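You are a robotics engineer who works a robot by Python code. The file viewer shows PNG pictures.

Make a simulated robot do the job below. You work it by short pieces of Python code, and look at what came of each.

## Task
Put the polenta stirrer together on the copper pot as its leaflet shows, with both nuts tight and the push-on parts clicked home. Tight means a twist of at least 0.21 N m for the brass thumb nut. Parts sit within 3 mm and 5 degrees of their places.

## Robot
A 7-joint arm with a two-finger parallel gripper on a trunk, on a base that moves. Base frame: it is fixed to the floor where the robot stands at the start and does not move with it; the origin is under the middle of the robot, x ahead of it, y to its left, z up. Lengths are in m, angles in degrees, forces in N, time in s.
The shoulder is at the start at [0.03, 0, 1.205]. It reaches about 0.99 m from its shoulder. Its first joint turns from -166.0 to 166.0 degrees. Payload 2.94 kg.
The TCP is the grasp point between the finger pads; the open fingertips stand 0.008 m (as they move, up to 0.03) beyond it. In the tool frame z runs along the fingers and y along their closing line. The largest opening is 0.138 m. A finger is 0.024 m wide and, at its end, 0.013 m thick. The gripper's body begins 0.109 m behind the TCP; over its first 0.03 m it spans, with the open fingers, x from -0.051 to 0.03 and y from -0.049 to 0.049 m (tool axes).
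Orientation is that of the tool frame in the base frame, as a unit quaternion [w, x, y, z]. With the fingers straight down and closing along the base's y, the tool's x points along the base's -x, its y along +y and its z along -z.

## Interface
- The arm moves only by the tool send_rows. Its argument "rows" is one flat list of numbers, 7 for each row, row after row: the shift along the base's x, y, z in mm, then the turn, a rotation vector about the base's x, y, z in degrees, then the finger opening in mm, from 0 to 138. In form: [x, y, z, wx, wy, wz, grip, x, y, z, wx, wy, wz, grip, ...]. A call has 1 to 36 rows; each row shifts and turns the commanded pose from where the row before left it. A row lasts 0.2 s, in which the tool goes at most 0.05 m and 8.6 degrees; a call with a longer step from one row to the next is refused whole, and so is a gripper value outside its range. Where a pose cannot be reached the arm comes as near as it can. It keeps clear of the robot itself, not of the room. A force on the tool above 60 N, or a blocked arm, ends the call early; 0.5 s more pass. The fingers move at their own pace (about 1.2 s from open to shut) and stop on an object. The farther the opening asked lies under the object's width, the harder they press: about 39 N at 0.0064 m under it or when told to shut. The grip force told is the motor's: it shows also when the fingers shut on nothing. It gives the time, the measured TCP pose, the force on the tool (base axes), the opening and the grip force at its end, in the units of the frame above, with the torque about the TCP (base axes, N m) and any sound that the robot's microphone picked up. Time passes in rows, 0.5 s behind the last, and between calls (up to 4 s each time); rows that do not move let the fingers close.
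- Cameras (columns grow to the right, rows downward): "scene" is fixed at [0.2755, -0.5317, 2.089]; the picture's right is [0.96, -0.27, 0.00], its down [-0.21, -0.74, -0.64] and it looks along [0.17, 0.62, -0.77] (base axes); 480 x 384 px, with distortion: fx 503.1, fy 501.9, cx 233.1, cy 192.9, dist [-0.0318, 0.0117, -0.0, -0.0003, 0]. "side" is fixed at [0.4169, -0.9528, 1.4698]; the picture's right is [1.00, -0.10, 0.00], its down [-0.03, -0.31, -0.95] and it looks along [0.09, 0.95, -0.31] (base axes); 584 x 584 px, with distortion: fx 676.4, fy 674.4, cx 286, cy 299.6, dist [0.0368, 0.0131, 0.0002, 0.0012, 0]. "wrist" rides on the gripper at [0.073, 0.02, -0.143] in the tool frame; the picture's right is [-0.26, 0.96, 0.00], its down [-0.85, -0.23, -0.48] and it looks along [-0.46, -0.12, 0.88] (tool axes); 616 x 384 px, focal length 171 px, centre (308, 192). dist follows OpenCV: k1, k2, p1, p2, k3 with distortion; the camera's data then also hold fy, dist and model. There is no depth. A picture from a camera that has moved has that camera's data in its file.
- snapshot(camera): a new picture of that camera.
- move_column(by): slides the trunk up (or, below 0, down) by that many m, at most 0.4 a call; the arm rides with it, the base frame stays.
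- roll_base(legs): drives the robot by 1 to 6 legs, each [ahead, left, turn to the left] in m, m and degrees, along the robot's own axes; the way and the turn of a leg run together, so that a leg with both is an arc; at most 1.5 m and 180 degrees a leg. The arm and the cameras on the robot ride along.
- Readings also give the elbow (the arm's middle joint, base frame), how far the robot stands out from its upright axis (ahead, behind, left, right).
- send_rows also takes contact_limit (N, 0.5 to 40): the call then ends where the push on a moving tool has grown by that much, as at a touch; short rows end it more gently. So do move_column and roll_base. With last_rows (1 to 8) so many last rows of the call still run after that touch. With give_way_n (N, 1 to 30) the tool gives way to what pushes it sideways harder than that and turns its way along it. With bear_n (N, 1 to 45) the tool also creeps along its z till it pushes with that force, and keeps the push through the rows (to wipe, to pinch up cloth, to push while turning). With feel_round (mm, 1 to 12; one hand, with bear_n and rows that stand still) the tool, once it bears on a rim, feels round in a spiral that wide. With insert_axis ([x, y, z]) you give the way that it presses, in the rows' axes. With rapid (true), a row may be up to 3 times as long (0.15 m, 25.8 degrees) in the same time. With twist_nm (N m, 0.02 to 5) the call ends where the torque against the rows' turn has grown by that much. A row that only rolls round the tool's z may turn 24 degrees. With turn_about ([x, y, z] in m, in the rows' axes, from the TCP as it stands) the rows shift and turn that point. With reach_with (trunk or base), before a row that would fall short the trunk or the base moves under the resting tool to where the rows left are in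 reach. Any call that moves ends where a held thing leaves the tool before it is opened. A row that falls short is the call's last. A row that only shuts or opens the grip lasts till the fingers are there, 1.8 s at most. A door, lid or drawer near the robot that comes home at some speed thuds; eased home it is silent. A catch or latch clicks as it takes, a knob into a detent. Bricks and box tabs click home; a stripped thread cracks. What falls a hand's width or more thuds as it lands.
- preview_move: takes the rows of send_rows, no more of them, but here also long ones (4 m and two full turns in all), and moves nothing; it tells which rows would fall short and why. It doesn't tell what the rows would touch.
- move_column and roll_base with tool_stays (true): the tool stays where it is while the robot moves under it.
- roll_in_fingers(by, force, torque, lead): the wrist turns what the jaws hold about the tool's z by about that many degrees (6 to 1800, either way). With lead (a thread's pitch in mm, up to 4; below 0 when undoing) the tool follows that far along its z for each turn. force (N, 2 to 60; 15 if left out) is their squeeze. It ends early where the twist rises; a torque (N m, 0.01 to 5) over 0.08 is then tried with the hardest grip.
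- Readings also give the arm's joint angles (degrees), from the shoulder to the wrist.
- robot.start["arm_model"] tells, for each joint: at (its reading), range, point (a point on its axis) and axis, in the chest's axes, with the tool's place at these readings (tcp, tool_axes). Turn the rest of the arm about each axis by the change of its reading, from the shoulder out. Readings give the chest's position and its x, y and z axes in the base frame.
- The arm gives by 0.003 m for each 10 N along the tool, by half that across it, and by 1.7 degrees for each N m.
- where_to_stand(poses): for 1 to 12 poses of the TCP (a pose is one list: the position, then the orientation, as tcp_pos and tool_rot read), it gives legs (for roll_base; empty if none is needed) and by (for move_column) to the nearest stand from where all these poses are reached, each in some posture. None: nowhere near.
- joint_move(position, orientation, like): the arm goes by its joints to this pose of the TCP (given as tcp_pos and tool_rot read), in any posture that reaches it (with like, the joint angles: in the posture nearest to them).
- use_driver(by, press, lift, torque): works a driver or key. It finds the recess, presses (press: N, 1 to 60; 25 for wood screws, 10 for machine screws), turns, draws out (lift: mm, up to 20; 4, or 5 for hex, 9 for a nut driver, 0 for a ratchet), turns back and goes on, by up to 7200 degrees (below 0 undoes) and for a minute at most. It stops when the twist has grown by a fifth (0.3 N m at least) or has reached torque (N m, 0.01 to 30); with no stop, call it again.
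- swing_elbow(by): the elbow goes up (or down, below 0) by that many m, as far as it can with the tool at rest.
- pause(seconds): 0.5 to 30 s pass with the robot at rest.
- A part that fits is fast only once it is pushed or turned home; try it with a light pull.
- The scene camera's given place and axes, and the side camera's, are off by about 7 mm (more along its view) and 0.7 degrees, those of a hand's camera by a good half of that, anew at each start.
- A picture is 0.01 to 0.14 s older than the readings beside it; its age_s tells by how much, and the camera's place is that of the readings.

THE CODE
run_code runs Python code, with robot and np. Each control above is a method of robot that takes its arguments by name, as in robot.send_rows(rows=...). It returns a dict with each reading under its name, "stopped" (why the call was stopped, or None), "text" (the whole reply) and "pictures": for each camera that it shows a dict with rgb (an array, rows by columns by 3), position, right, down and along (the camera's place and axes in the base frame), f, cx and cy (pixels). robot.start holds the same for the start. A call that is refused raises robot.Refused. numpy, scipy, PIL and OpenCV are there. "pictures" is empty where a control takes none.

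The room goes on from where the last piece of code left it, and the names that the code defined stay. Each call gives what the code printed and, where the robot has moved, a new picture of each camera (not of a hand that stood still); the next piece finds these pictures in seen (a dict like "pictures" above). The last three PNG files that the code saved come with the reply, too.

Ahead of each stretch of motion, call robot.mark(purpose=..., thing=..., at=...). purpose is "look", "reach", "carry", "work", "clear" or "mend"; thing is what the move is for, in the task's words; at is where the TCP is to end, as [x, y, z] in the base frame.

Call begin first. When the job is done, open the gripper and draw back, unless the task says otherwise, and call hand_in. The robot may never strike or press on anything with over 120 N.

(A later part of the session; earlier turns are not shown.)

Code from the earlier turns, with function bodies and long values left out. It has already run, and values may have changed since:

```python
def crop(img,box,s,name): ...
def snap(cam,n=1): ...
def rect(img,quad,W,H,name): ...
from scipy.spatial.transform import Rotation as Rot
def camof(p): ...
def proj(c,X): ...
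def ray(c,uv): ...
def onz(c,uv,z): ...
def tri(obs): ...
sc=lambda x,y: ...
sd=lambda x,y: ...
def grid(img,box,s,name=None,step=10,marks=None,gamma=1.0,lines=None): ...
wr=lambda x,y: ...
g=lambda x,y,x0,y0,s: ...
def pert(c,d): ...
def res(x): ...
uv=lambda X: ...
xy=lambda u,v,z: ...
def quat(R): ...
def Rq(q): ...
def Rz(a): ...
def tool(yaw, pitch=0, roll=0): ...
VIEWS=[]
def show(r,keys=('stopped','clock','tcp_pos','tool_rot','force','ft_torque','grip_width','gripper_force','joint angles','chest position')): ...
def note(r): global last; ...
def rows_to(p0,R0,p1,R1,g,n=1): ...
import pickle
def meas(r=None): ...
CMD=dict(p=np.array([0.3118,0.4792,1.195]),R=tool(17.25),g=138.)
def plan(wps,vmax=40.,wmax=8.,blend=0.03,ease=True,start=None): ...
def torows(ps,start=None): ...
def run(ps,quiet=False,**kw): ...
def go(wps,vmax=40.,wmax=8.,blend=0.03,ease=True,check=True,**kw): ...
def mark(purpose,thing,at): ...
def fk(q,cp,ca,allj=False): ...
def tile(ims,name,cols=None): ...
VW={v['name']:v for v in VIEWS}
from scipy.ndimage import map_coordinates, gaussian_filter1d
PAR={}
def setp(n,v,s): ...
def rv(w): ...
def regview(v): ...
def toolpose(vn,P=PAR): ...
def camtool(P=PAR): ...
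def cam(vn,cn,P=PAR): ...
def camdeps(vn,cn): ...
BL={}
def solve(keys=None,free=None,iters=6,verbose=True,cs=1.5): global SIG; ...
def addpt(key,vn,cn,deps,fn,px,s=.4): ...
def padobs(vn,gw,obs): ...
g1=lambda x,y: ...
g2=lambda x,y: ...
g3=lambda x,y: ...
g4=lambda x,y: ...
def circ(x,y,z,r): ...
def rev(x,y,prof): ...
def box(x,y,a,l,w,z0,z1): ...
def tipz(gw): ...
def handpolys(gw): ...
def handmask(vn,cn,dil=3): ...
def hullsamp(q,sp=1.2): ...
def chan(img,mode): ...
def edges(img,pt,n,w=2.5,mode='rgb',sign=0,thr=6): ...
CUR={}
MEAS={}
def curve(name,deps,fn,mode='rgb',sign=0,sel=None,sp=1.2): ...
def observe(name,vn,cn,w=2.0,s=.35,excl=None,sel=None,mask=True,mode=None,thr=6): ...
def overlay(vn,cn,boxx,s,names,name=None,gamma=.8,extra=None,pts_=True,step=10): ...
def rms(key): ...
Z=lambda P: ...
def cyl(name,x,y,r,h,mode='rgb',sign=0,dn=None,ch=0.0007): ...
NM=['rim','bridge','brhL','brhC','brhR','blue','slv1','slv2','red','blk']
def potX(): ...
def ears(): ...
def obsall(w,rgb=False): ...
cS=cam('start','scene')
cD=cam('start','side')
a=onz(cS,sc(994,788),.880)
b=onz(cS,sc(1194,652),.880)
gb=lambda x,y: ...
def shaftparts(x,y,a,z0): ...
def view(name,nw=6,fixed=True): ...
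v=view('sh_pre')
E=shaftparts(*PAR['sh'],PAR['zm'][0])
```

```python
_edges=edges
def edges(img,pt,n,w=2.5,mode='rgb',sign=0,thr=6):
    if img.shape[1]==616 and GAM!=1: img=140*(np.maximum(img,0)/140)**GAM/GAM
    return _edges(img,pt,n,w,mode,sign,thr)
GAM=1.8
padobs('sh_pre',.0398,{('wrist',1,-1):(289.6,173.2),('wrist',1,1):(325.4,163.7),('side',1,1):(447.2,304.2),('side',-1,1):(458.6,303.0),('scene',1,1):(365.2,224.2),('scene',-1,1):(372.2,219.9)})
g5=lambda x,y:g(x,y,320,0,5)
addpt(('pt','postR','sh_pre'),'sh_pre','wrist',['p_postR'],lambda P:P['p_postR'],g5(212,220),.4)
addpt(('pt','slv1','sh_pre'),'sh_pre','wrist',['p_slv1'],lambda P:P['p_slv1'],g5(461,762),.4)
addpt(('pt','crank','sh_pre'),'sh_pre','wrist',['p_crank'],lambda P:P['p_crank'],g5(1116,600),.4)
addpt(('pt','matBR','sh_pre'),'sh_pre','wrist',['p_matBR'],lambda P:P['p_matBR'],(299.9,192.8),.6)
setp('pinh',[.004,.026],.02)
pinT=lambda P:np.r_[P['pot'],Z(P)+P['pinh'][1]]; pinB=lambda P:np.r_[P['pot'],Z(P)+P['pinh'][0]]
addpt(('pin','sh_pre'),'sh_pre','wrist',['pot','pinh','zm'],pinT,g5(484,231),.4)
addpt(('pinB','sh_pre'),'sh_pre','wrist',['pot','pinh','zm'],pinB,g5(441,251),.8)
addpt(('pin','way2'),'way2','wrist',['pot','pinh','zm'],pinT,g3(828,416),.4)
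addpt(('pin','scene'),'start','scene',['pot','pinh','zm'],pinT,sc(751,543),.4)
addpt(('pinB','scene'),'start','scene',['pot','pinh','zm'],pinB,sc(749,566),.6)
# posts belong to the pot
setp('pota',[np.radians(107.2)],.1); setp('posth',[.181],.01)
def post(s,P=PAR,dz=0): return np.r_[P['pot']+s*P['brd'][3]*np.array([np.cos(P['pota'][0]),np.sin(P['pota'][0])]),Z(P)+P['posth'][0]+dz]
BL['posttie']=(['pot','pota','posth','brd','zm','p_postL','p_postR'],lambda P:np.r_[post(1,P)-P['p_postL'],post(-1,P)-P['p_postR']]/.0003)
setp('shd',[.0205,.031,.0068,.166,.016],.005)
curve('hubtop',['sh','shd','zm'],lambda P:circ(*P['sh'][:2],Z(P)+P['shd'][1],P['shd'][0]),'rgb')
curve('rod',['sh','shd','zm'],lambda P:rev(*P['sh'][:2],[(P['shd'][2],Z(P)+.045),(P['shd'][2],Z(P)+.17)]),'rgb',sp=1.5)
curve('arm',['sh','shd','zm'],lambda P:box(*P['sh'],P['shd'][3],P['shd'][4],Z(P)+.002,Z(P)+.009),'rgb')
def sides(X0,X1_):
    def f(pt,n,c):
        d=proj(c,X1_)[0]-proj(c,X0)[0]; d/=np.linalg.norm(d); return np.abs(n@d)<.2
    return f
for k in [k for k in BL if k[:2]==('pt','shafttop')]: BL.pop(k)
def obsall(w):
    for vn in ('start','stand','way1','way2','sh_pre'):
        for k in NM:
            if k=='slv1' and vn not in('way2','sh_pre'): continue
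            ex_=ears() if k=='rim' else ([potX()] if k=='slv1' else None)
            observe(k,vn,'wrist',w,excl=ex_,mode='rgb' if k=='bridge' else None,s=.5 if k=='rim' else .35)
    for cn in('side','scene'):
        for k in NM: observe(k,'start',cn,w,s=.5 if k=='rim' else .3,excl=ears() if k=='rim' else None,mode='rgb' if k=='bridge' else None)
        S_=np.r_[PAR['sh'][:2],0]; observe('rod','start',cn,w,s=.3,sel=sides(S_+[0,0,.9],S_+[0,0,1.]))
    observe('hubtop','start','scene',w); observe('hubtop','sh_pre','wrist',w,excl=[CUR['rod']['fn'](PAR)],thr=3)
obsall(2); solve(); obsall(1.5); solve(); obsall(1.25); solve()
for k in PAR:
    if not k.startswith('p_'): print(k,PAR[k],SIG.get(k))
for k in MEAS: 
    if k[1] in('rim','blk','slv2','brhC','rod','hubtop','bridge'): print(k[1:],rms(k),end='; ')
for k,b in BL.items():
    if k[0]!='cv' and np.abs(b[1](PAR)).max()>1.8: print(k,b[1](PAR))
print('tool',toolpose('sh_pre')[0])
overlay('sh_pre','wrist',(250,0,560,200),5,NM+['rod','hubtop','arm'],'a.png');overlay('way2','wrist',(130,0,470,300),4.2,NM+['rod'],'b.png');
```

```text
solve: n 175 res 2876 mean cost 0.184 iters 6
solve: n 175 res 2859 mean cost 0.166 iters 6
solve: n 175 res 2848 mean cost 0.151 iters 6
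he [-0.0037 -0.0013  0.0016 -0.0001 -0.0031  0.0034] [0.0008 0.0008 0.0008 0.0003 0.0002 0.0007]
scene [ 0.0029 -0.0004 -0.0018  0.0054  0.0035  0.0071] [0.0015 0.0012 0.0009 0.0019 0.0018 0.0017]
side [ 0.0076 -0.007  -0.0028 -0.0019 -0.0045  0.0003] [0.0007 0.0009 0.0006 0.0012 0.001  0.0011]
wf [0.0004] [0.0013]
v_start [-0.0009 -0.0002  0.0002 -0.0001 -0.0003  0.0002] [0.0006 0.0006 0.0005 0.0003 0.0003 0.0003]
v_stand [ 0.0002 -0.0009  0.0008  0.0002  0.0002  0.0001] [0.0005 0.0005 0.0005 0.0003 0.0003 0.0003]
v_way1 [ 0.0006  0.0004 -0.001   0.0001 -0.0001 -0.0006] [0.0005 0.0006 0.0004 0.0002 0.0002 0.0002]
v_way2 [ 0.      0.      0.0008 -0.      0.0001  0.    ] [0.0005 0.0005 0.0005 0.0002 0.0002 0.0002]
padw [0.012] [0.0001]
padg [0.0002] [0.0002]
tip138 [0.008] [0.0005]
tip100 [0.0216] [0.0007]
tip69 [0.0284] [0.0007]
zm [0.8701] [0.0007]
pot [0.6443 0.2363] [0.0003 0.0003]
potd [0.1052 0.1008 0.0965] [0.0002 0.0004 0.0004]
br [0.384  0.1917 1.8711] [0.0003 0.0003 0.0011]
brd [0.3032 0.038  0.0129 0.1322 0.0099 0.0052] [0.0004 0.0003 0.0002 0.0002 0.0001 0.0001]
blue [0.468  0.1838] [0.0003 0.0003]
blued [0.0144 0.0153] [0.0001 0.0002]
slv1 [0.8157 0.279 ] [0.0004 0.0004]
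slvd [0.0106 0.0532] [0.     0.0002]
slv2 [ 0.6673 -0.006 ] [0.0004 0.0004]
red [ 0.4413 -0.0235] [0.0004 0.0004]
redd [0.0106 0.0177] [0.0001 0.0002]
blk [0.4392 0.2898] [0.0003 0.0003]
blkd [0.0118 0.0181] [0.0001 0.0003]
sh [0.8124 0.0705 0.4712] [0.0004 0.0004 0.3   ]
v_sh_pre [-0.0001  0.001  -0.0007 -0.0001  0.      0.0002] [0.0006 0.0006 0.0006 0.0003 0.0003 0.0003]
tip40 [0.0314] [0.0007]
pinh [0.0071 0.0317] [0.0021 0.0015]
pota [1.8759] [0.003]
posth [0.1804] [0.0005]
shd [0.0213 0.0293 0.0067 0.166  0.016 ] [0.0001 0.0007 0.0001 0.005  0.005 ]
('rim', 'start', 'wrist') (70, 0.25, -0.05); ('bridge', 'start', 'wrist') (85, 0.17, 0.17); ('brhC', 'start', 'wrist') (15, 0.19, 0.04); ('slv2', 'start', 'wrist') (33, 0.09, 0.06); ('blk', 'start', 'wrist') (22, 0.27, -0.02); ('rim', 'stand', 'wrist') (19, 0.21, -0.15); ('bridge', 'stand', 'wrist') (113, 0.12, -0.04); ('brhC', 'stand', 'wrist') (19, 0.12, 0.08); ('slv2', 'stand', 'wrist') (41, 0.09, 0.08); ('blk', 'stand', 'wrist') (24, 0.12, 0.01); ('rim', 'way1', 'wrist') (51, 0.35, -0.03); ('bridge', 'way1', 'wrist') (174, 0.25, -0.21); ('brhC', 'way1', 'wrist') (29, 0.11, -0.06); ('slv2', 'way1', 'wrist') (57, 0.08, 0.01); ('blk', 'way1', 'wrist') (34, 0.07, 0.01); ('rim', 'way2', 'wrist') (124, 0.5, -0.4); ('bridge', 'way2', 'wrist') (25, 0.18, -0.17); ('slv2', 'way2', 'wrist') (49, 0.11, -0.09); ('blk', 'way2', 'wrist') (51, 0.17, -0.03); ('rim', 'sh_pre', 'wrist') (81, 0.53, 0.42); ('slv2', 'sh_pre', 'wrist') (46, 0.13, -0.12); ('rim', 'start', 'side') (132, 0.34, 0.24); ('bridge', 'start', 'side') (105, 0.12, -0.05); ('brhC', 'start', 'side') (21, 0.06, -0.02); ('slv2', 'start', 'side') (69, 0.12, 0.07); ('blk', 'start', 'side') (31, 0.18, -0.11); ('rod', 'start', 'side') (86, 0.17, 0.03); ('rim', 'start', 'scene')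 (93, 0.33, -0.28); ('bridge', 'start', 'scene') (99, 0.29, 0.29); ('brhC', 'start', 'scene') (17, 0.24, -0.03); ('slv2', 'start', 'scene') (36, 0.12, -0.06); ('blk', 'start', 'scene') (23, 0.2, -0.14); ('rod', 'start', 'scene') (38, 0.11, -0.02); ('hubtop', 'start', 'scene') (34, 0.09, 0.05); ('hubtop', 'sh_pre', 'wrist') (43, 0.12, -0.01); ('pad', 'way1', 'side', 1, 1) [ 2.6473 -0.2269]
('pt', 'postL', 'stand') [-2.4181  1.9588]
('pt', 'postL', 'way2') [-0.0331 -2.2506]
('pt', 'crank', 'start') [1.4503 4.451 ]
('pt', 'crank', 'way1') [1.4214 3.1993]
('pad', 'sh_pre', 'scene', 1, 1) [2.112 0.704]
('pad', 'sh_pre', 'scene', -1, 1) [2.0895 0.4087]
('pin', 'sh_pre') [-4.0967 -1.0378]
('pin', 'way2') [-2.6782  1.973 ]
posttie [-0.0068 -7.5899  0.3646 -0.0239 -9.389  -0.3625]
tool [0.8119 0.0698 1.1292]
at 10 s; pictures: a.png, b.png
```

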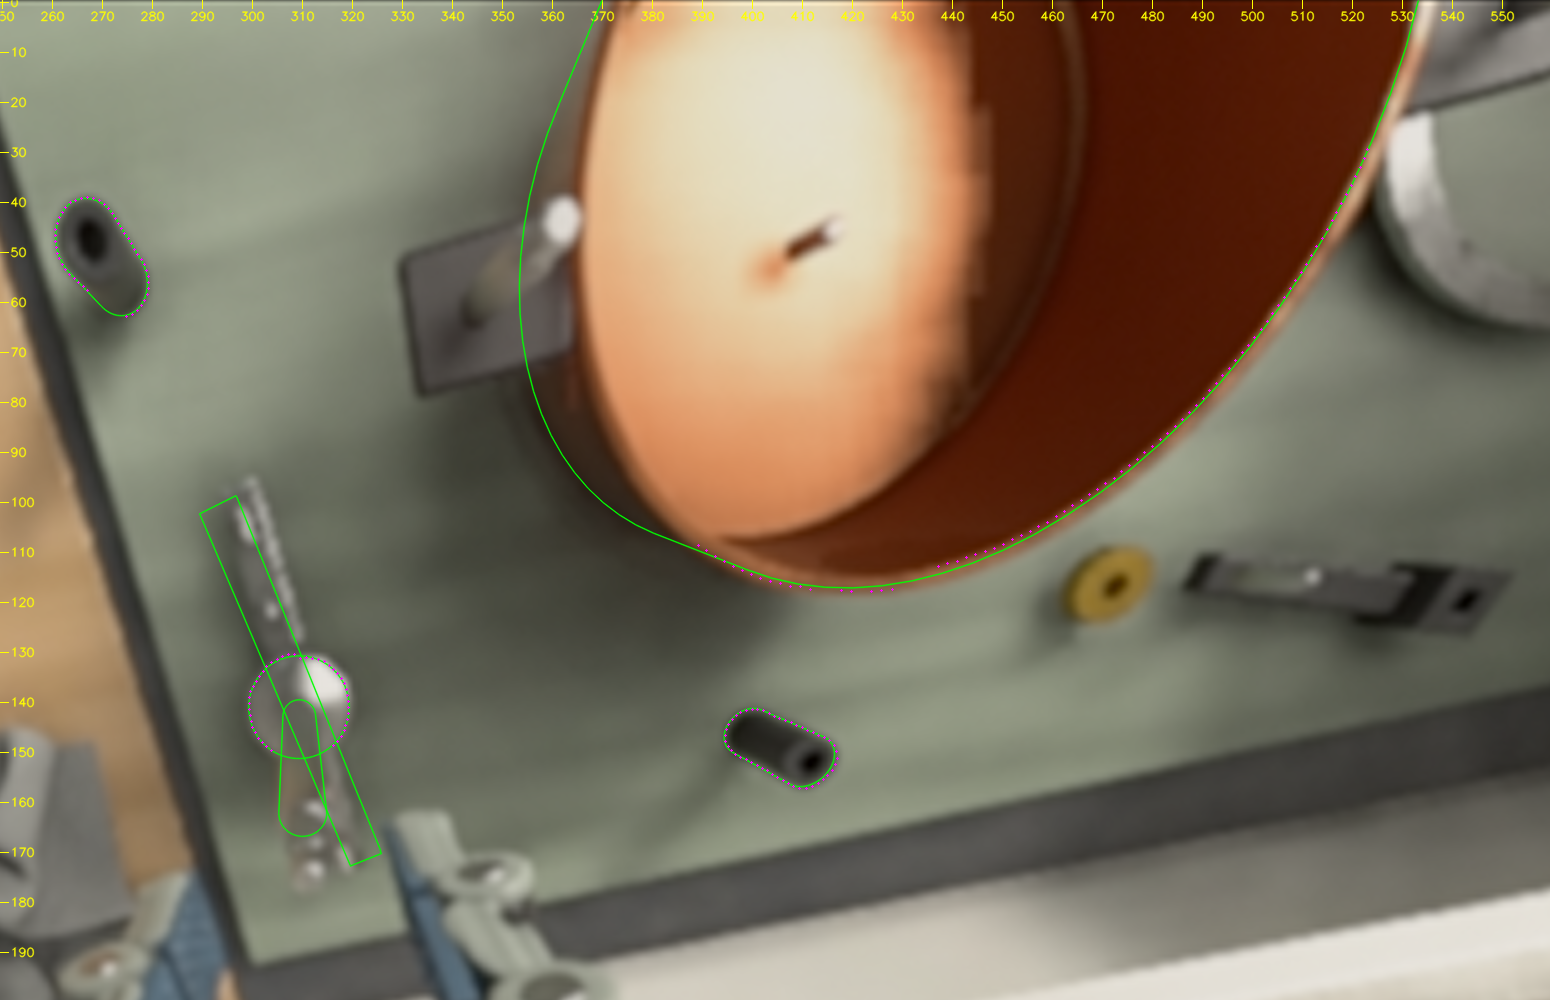

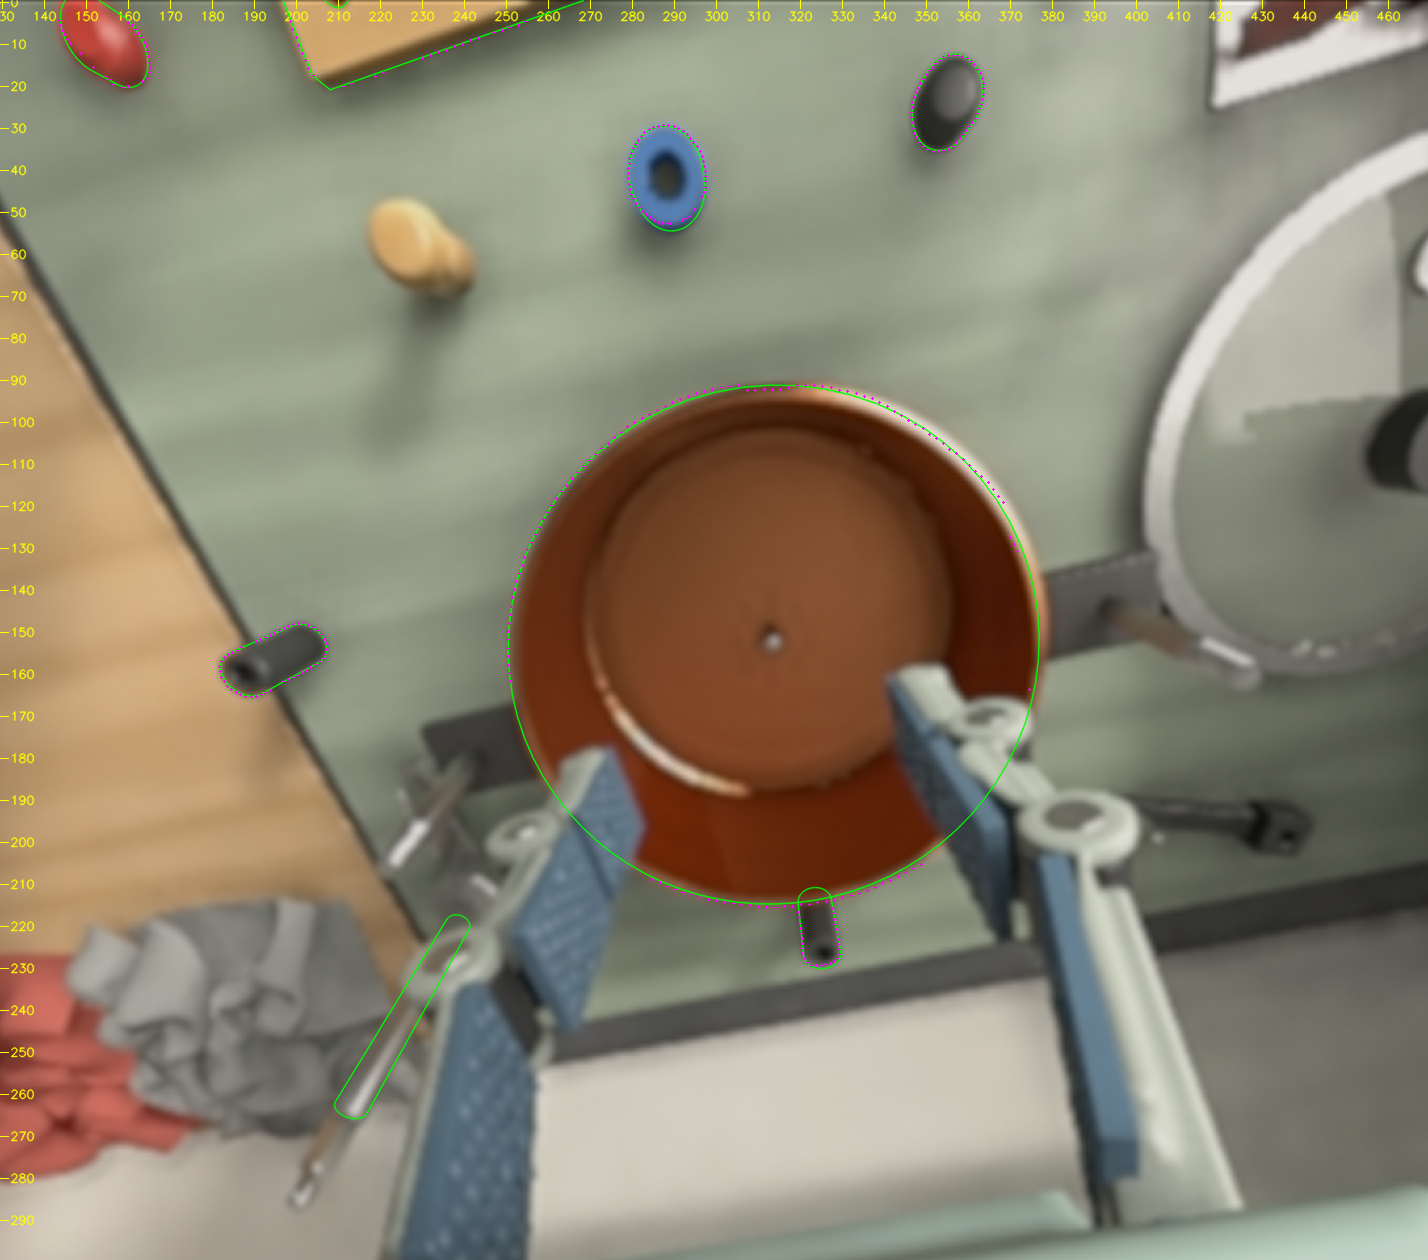

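```python
def edges(img,pt,n,w=2.5,mode='rgb',sign=0,thr=6):
    if img.shape[1]==616: img=140*(np.maximum(img,0)/140)**GAM/GAM
    outer=mode=='outer'
    a=chan(img,'rgb' if outer else mode); ts=np.arange(-w-1,w+1.01,.25); X=pt[:,None,:]+n[:,None,:]*ts[None,:,None]
    x0,y0=np.maximum(np.floor(X.reshape(-1,2).min(0))-6,0).astype(int); x1,y1=np.ceil(X.reshape(-1,2).max(0)).astype(int)+7
    a=a[y0:y1,x0:x1]
    pr=np.stack([map_coordinates(a[:,:,k],[X[...,1]-y0,X[...,0]-x0],order=3,mode='nearest') for k in range(a.shape[2])],-1)
    d=gaussian_filter1d(pr,1.5,axis=1,order=1,mode='nearest')*4; gm=np.linalg.norm(d,axis=2)
    if sign: gm=gm*(np.sign(d.sum(2))==sign)
    I=np.arange(len(pt))
    pk=np.zeros_like(gm,bool); pk[:,1:-1]=(gm[:,1:-1]>=gm[:,:-2])&(gm[:,1:-1]>gm[:,2:]); pk[:,:4]=False; pk[:,-4:]=False
    if outer:
        c_=pk&(gm>np.maximum(.35*gm[:,4:-4].max(1,keepdims=True),thr)); k=len(ts)-1-np.argmax(c_[:,::-1],1); has=c_.any(1)
    else:
        sc_=gm*np.exp(-.5*(ts/(1.5*w))**2)*pk; k=np.argmax(sc_,1); has=pk.any(1)&(gm[I,k]>.5*gm[:,4:-4].max(1))
    k=np.clip(k,1,len(ts)-2); a_,b_,c_=gm[I,k-1],gm[I,k],gm[I,k+1]
    den=a_-2*b_+c_; dl=np.where(den<-1e-6,.5*(a_-c_)/np.minimum(den,-1e-6),0); ok=has&(b_>thr)&(np.abs(dl)<2)
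    return pt+n*(ts[k]+dl*.25)[:,None],ok,b_
GAM=1.6
setp('sh',[.8124,.0705,np.radians(18.7)],[.02,.02,.3])
PAR['pot'][:]=[.6443,.2388]; PAR['potd'][:]=[.1062,.1,.0965]
curve('rimtop',['pot','potd','zm'],lambda P:rev(*P['pot'],[(P['potd'][0]-.002+.002*np.cos(t),Z(P)+P['potd'][1]-.002+.002*np.sin(t)) for t in(-.8,0,.8,1.57)]),'outer',sp=2)
def rimsel(pt,n,c):
    # only where the rim itself is the outline
    a=(proj(c,CUR['rimtop']['fn'](PAR))@n.T).max(0); b=(proj(c,circ(*PAR['pot'],PAR['zm'][0]+.005,.097))@n.T).max(0); return a>b+2.5
CUR['rimtop']['sel']=rimsel
setp('brc',[.001],.001)
curve('bridge',['br','brd','zm','brc'],lambda P:np.vstack([box(*P['br'],P['brd'][0],P['brd'][1],Z(P)+P['brc'][0],Z(P)+P['brd'][2]-P['brc'][0]),box(*P['br'],P['brd'][0]-2*P['brc'][0],P['brd'][1]-2*P['brc'][0],Z(P),Z(P)+P['brd'][2])]),'rgb',sp=2)
for k in [k for k in BL if k[:2]==('cv','rim')]: BL.pop(k); MEAS.pop(k)
for k in (('pt','crank','start'),('pt','crank','way1'),('pt','postL','stand'),('pt','postL','start')): BL.pop(k)
CUR['blue']['mode']='outer'; CUR['red']['mode']='rgb'
NM=['rimtop','bridge','brhL','brhC','brhR','blue','slv1','slv2','red','blk']
def obsall(w):
    for vn in ('start','stand','way1','way2','sh_pre'):
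        for k in NM:
            if k=='slv1' and vn not in('way2','sh_pre'): continue
            ex_=ears() if k=='rimtop' else ([potX()] if k=='slv1' else None)
            observe(k,vn,'wrist',w,excl=ex_,s=.5 if k in('rimtop','blue') else .35)
    for cn in('side','scene'):
        for k in NM: observe(k,'start',cn,w,s=.5 if k in('rimtop','blue') else .3,excl=ears() if k=='rimtop' else None)
        S_=np.r_[PAR['sh'][:2],0]; observe('rod','start',cn,w,s=.3,sel=sides(S_+[0,0,.9],S_+[0,0,1.]))
        observe('arm','start',cn,w,s=.6,excl=shaftparts(*PAR['sh'],PAR['zm'][0])[:2]+shaftparts(*PAR['sh'],PAR['zm'][0])[5:],thr=4)
    observe('hubtop','start','scene',w); observe('hubtop','sh_pre','wrist',w,excl=[CUR['rod']['fn'](PAR)],thr=3)
obsall(2); solve(); obsall(1.5); solve(); obsall(1.25); solve()
def report(skip=('p_','v_')):
    for k in PAR:
        if not k.startswith(skip): print(k,PAR[k],SIG.get(k,''))
    for k,b in BL.items():
        if k[0]!='cv' and np.abs(b[1](PAR)).max()>1.8: print(k,b[1](PAR))
report(('p_',))
for k in MEAS: 
    if k[1] in('rimtop','bridge','arm'): print(k[1:],rms(k),end='; ')
print('tool',toolpose('sh_pre')[0],np.degrees(PAR['sh'][2]))
overlay('sh_pre','wrist',(250,0,560,200),5,NM+['rod','hubtop','arm'],'a.png');overlay('way2','wrist',(130,0,470,300),4.2,NM+['rod'],'b.png');
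```

```text
solve: n 176 res 2755 mean cost 0.203 iters 6
solve: n 176 res 2767 mean cost 0.15 iters 6
solve: n 176 res 2771 mean cost 0.141 iters 6
he [ 0.0002 -0.0025  0.0026  0.0006 -0.0032  0.0036] [0.0008 0.0007 0.0007 0.0003 0.0002 0.0007]
scene [ 0.0016  0.0004 -0.0019  0.0071  0.0022  0.0064] [0.0015 0.0012 0.0009 0.0018 0.0018 0.0017]
side [ 0.0078 -0.0047 -0.0021  0.0019 -0.0037  0.0007] [0.0006 0.0008 0.0006 0.0012 0.001  0.0011]
wf [-0.0008] [0.0013]
v_start [-0.0004  0.0001 -0.0004 -0.0002 -0.0002  0.0002] [0.0006 0.0006 0.0005 0.0003 0.0003 0.0003]
v_stand [ 0.0002 -0.0006  0.0004  0.0002  0.0002  0.0001] [0.0005 0.0005 0.0005 0.0003 0.0003 0.0003]
v_way1 [ 0.0006  0.0005 -0.0002  0.0001 -0.0001 -0.0003] [0.0005 0.0005 0.0004 0.0002 0.0002 0.0002]
v_way2 [ 0.0001 -0.0004  0.0005  0.0001  0.0002  0.0005] [0.0005 0.0005 0.0004 0.0002 0.0002 0.0002]
padw [0.0121] [0.0001]
padg [0.0002] [0.0002]
tip138 [0.0079] [0.0005]
tip100 [0.0216] [0.0007]
tip69 [0.0285] [0.0007]
zm [0.8705] [0.0007]
pot [0.645  0.2386] [0.0003 0.0003]
potd [0.1064 0.0996 0.097 ] [0.0002 0.0003 0.02  ]
br [0.3849 0.1918 1.8704] [0.0003 0.0003 0.0008]
brd [0.3042 0.0387 0.013  0.1322 0.0099 0.0052] [0.0005 0.0002 0.0002 0.0002 0.0001 0.0001]
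blue [0.4695 0.184 ] [0.0003 0.0003]
blued [0.0146 0.0152] [0.0001 0.0004]
slv1 [0.816  0.2791] [0.0004 0.0004]
slvd [0.0105 0.0539] [0.     0.0002]
slv2 [ 0.6685 -0.0059] [0.0004 0.0004]
red [ 0.4431 -0.0237] [0.0004 0.0004]
redd [0.011  0.0173] [0.0001 0.0002]
blk [0.44   0.2898] [0.0003 0.0003]
blkd [0.0117 0.0182] [0.0001 0.0003]
sh [0.8129 0.0703 0.3417] [0.0004 0.0004 0.0305]
v_sh_pre [-0.0007  0.0005  0.     -0.0002 -0.0001 -0.0005] [0.0006 0.0006 0.0005 0.0003 0.0003 0.0002]
tip40 [0.0304] [0.0007]
pinh [0.0035 0.0302] [0.002 0.001]
pota [1.8743] [0.0028]
posth [0.181] [0.0005]
shd [0.0213 0.0303 0.0067 0.1624 0.0156] [0.0001 0.0006 0.0001 0.0016 0.0049]
brc [0.0008] [0.0003]
('pad', 'way1', 'side', 1, 1) [ 1.9197 -0.3122]
('rimtop', 'start', 'wrist') (39, 0.27, 0.15); ('bridge', 'start', 'wrist') (85, 0.14, 0.14); ('rimtop', 'stand', 'wrist') (12, 0.25, 0.21); ('bridge', 'stand', 'wrist') (112, 0.11, -0.02); ('rimtop', 'way1', 'wrist') (26, 0.27, 0.07); ('bridge', 'way1', 'wrist') (174, 0.14, -0.12); ('rimtop', 'way2', 'wrist') (129, 0.3, -0.06); ('bridge', 'way2', 'wrist') (31, 0.14, 0.08); ('rimtop', 'sh_pre', 'wrist') (80, 0.22, -0.15); ('rimtop', 'start', 'side') (42, 0.44, -0.22); ('bridge', 'start', 'side') (104, 0.11, -0.05); ('arm', 'start', 'side') (46, 0.77, 0.01); ('rimtop', 'start', 'scene') (47, 0.27, -0.02); ('bridge', 'start', 'scene') (102, 0.21, 0.19); ('arm', 'start', 'scene') (22, 0.31, 0.11); tool [0.8119 0.0697 1.1285] 19.57893375766718
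at 10 s; pictures: a.png, b.png
```

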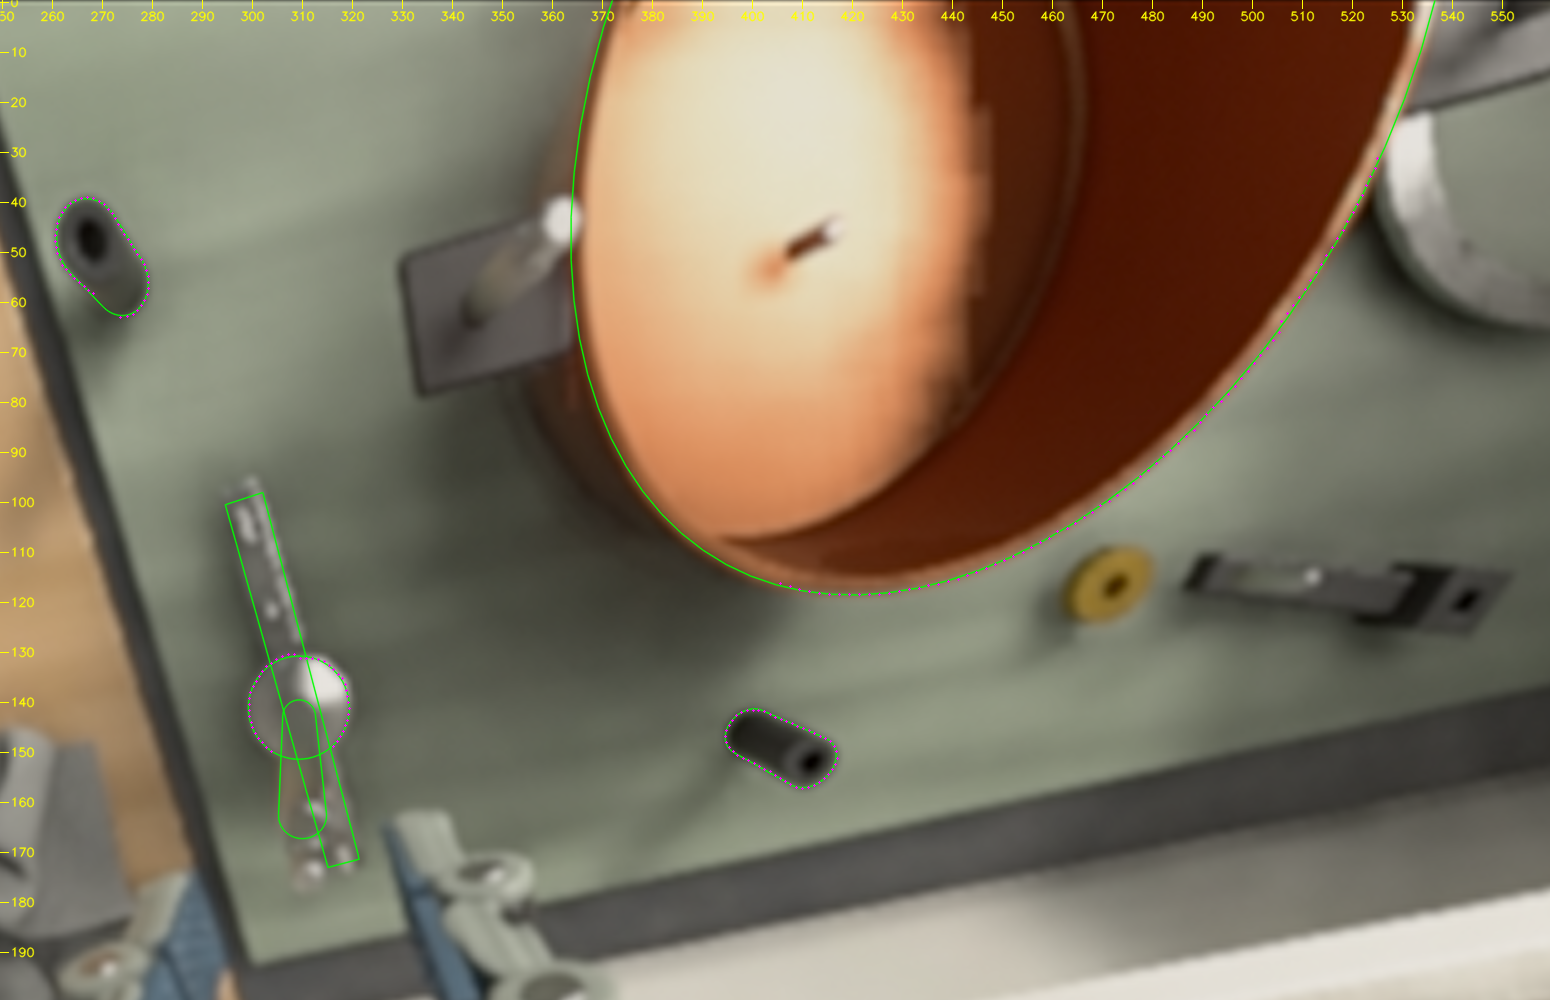

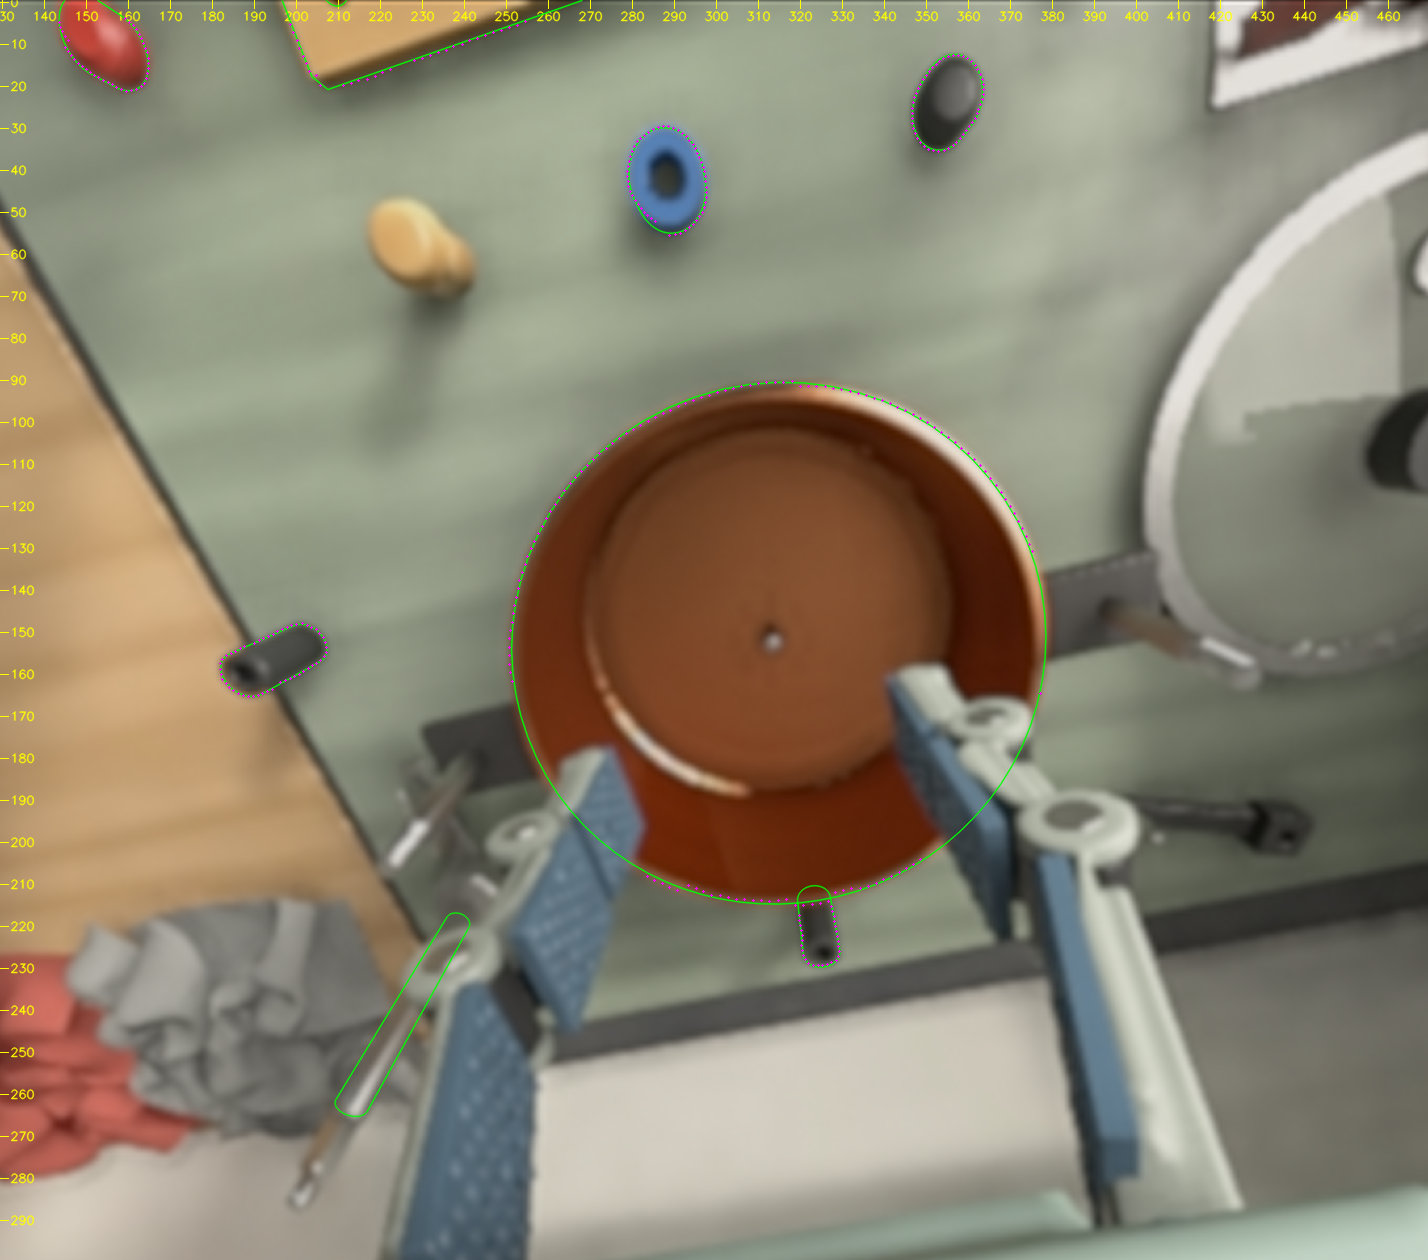

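```python
def grip(gmm,n=1,**kw):
    return run([(CMD['p'].copy(),CMD['R'].copy(),float(gmm))]*n,**kw)
gp=np.array([.8125,.0711,1.030])
mark('reach','stirrer shaft with paddle arm',gp)
ps=plan([(gp,tool(18.7),28)],vmax=30); ps+=[(gp,tool(18.7),0.)]
r=run(ps)
v=view('sh_grip')
tile([overlay('sh_grip','wrist',(265,90,365,270),6,['rod','hubtop','arm']),grid(v['wrist']['mean'],(265,90,365,270),6),grid(v['side']['mean'],(400,270,500,450),6)],'a.png')
```

```text
stopped: None | clock: 12.7 | tcp_pos: [0.8122, 0.0698, 1.0289] | tool_rot: [0.0, -0.164, 0.987, 0.0] | force: [0.7, 1.2, 0.2] | ft_torque: [0.05, -0.06, 0.03] | grip_width: 0.0142 | gripper_force: 38.9 | joint angles: [20.5, 50.0, 3.4, 63.8, -2.9, 66.2, -18.7] | chest position: [0.1508, 0.0775, 1.2048]
   >> joints allow a turn about the tool's z of: [210.0, -170.0]
   uvz [ 0.7959 -0.1763  1.0289] meas-cmd mm [-0.3 -1.3 -1.1] deg [0.   0.   0.17]
view sh_grip cam-derived tcp [0.8126 0.0707 1.03  ] minus cmd mm [ 0.1 -0.4 -0. ] deg [ 0.01 -0.06  0.  ]
at 13 s; pictures: scene, wrist, side, a.png
```

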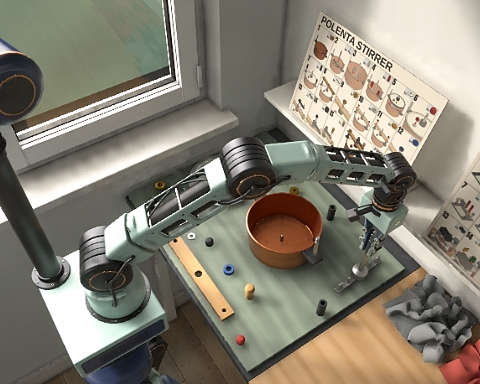

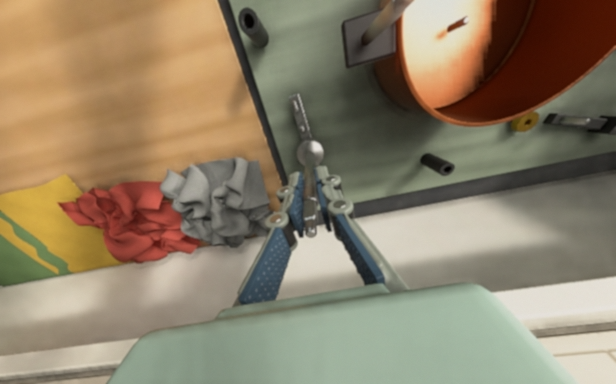

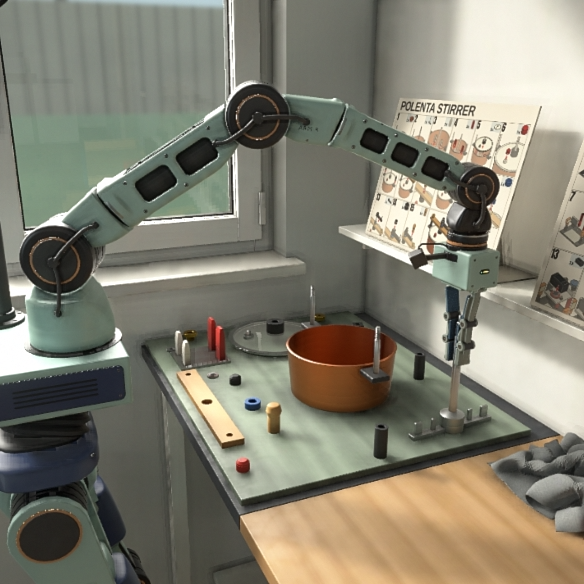

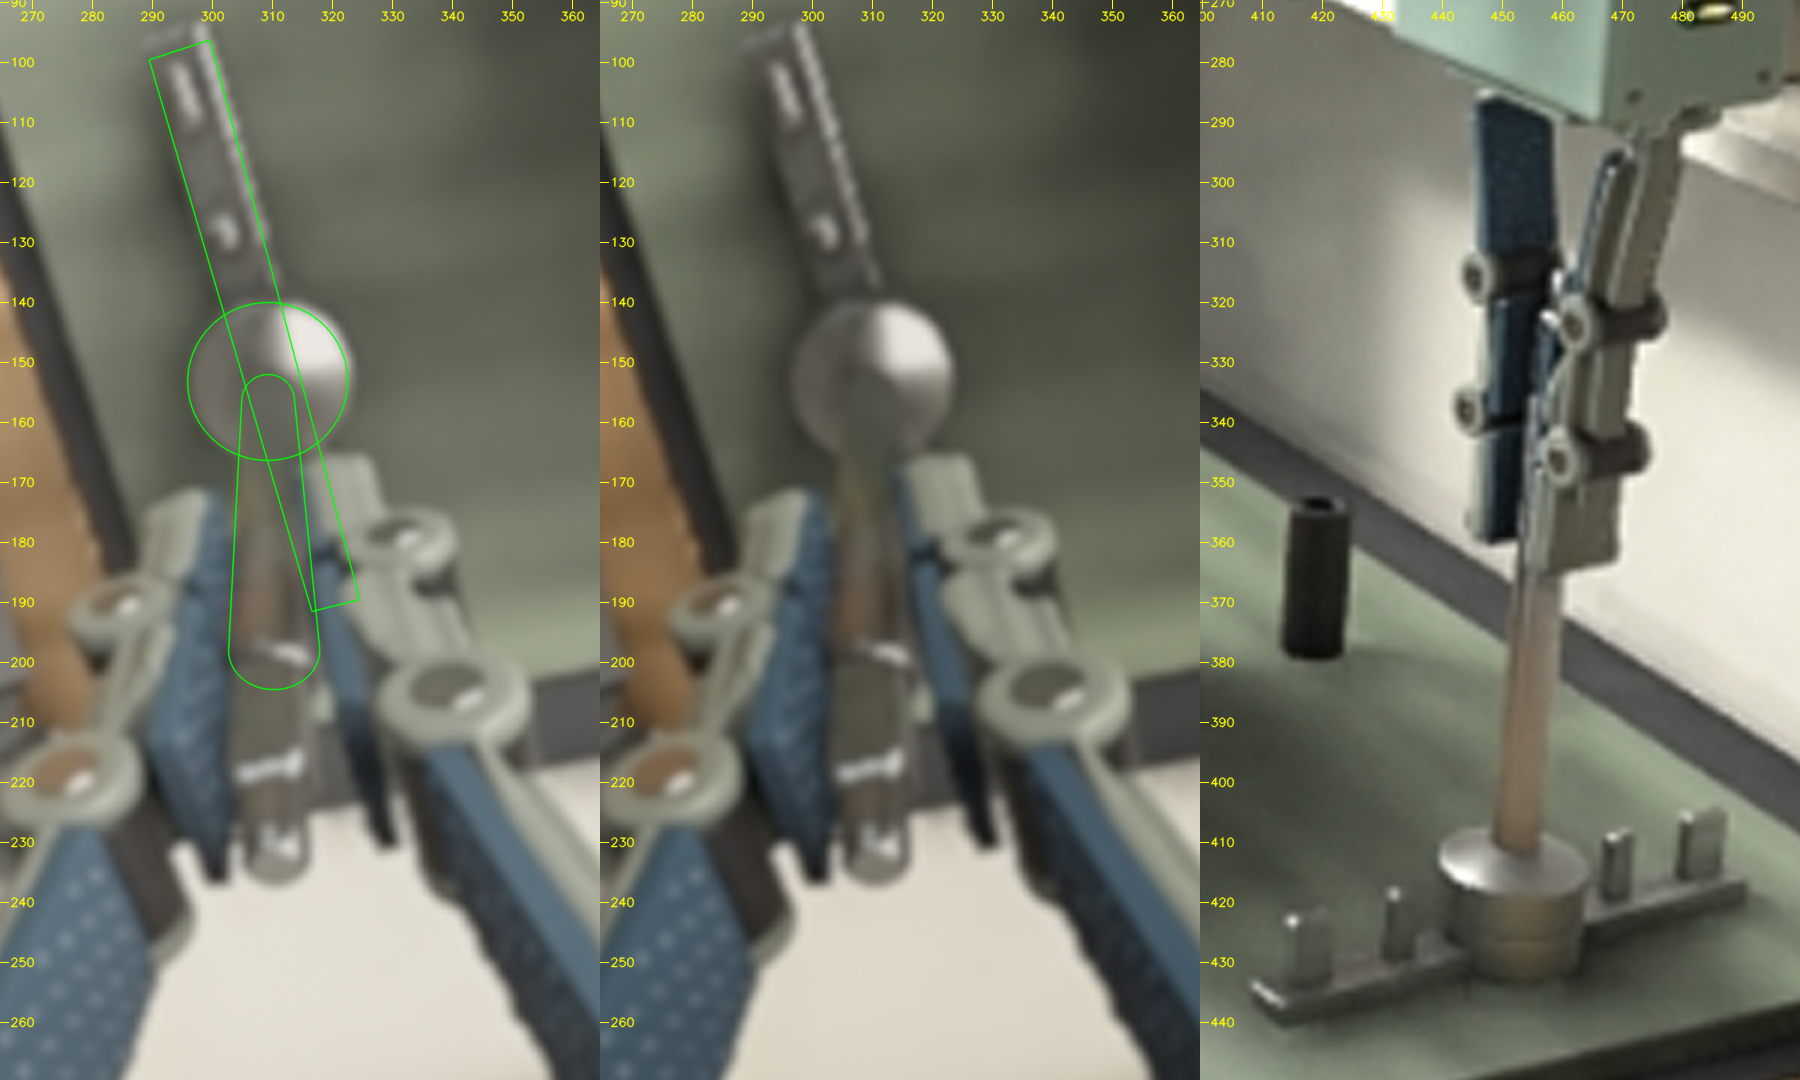

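```python
YV=107.4
pc=np.r_[PAR['pot'],0]
mark('carry','stirrer shaft with paddle arm',pc+[0,0,1.034])
r=go([(gp+[0,0,.05],None,0),(xy(.735,-.16,1.24),tool(30),0),(pc+[0,0,1.24],tool(YV),0),(pc+[0,0,1.072],tool(YV),0)],vmax=38,blend=.04)
v=view('sh_over')
E=shaftparts(*PAR['pot'],np.radians(YV),PAR['zm'][0]+.042)
tile([overlay('sh_over','wrist',(220,50,400,250),4.5,['rimtop'],extra=E+ears()),grid(v['wrist']['mean'],(220,50,400,250),4.5)],'a.png')
tile([overlay('sh_over','side',(280,200,410,420),4.5,['rimtop'],extra=E),overlay('sh_over','scene',(230,140,340,280),7,['rimtop'],extra=E)],'b.png')
```

```text
stopped: None | clock: 17.6 | tcp_pos: [0.6456, 0.2381, 1.0712] | tool_rot: [0.002, 0.806, -0.592, -0.001] | force: [-1.1, 0.5, -4.2] | ft_torque: [0.0, -0.02, 0.03] | grip_width: 0.0142 | gripper_force: 38.4 | joint angles: [16.9, 26.8, 22.7, 99.9, -12.1, 55.9, -79.7] | chest position: [0.1513, 0.0774, 1.2051]
   >> joints allow a turn about the tool's z of: [310.0, -130.0]
   uvz [0.6873 0.0341 1.0712] meas-cmd mm [ 0.6 -0.5 -0.8] deg [-0.12  0.23  0.01]
view sh_over cam-derived tcp [0.6455 0.2397 1.071 ] minus cmd mm [ 0.6  1.1 -1. ] deg [-0.08  0.34 -0.03]
at 18 s; pictures: scene, wrist, side, a.png, b.png
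```

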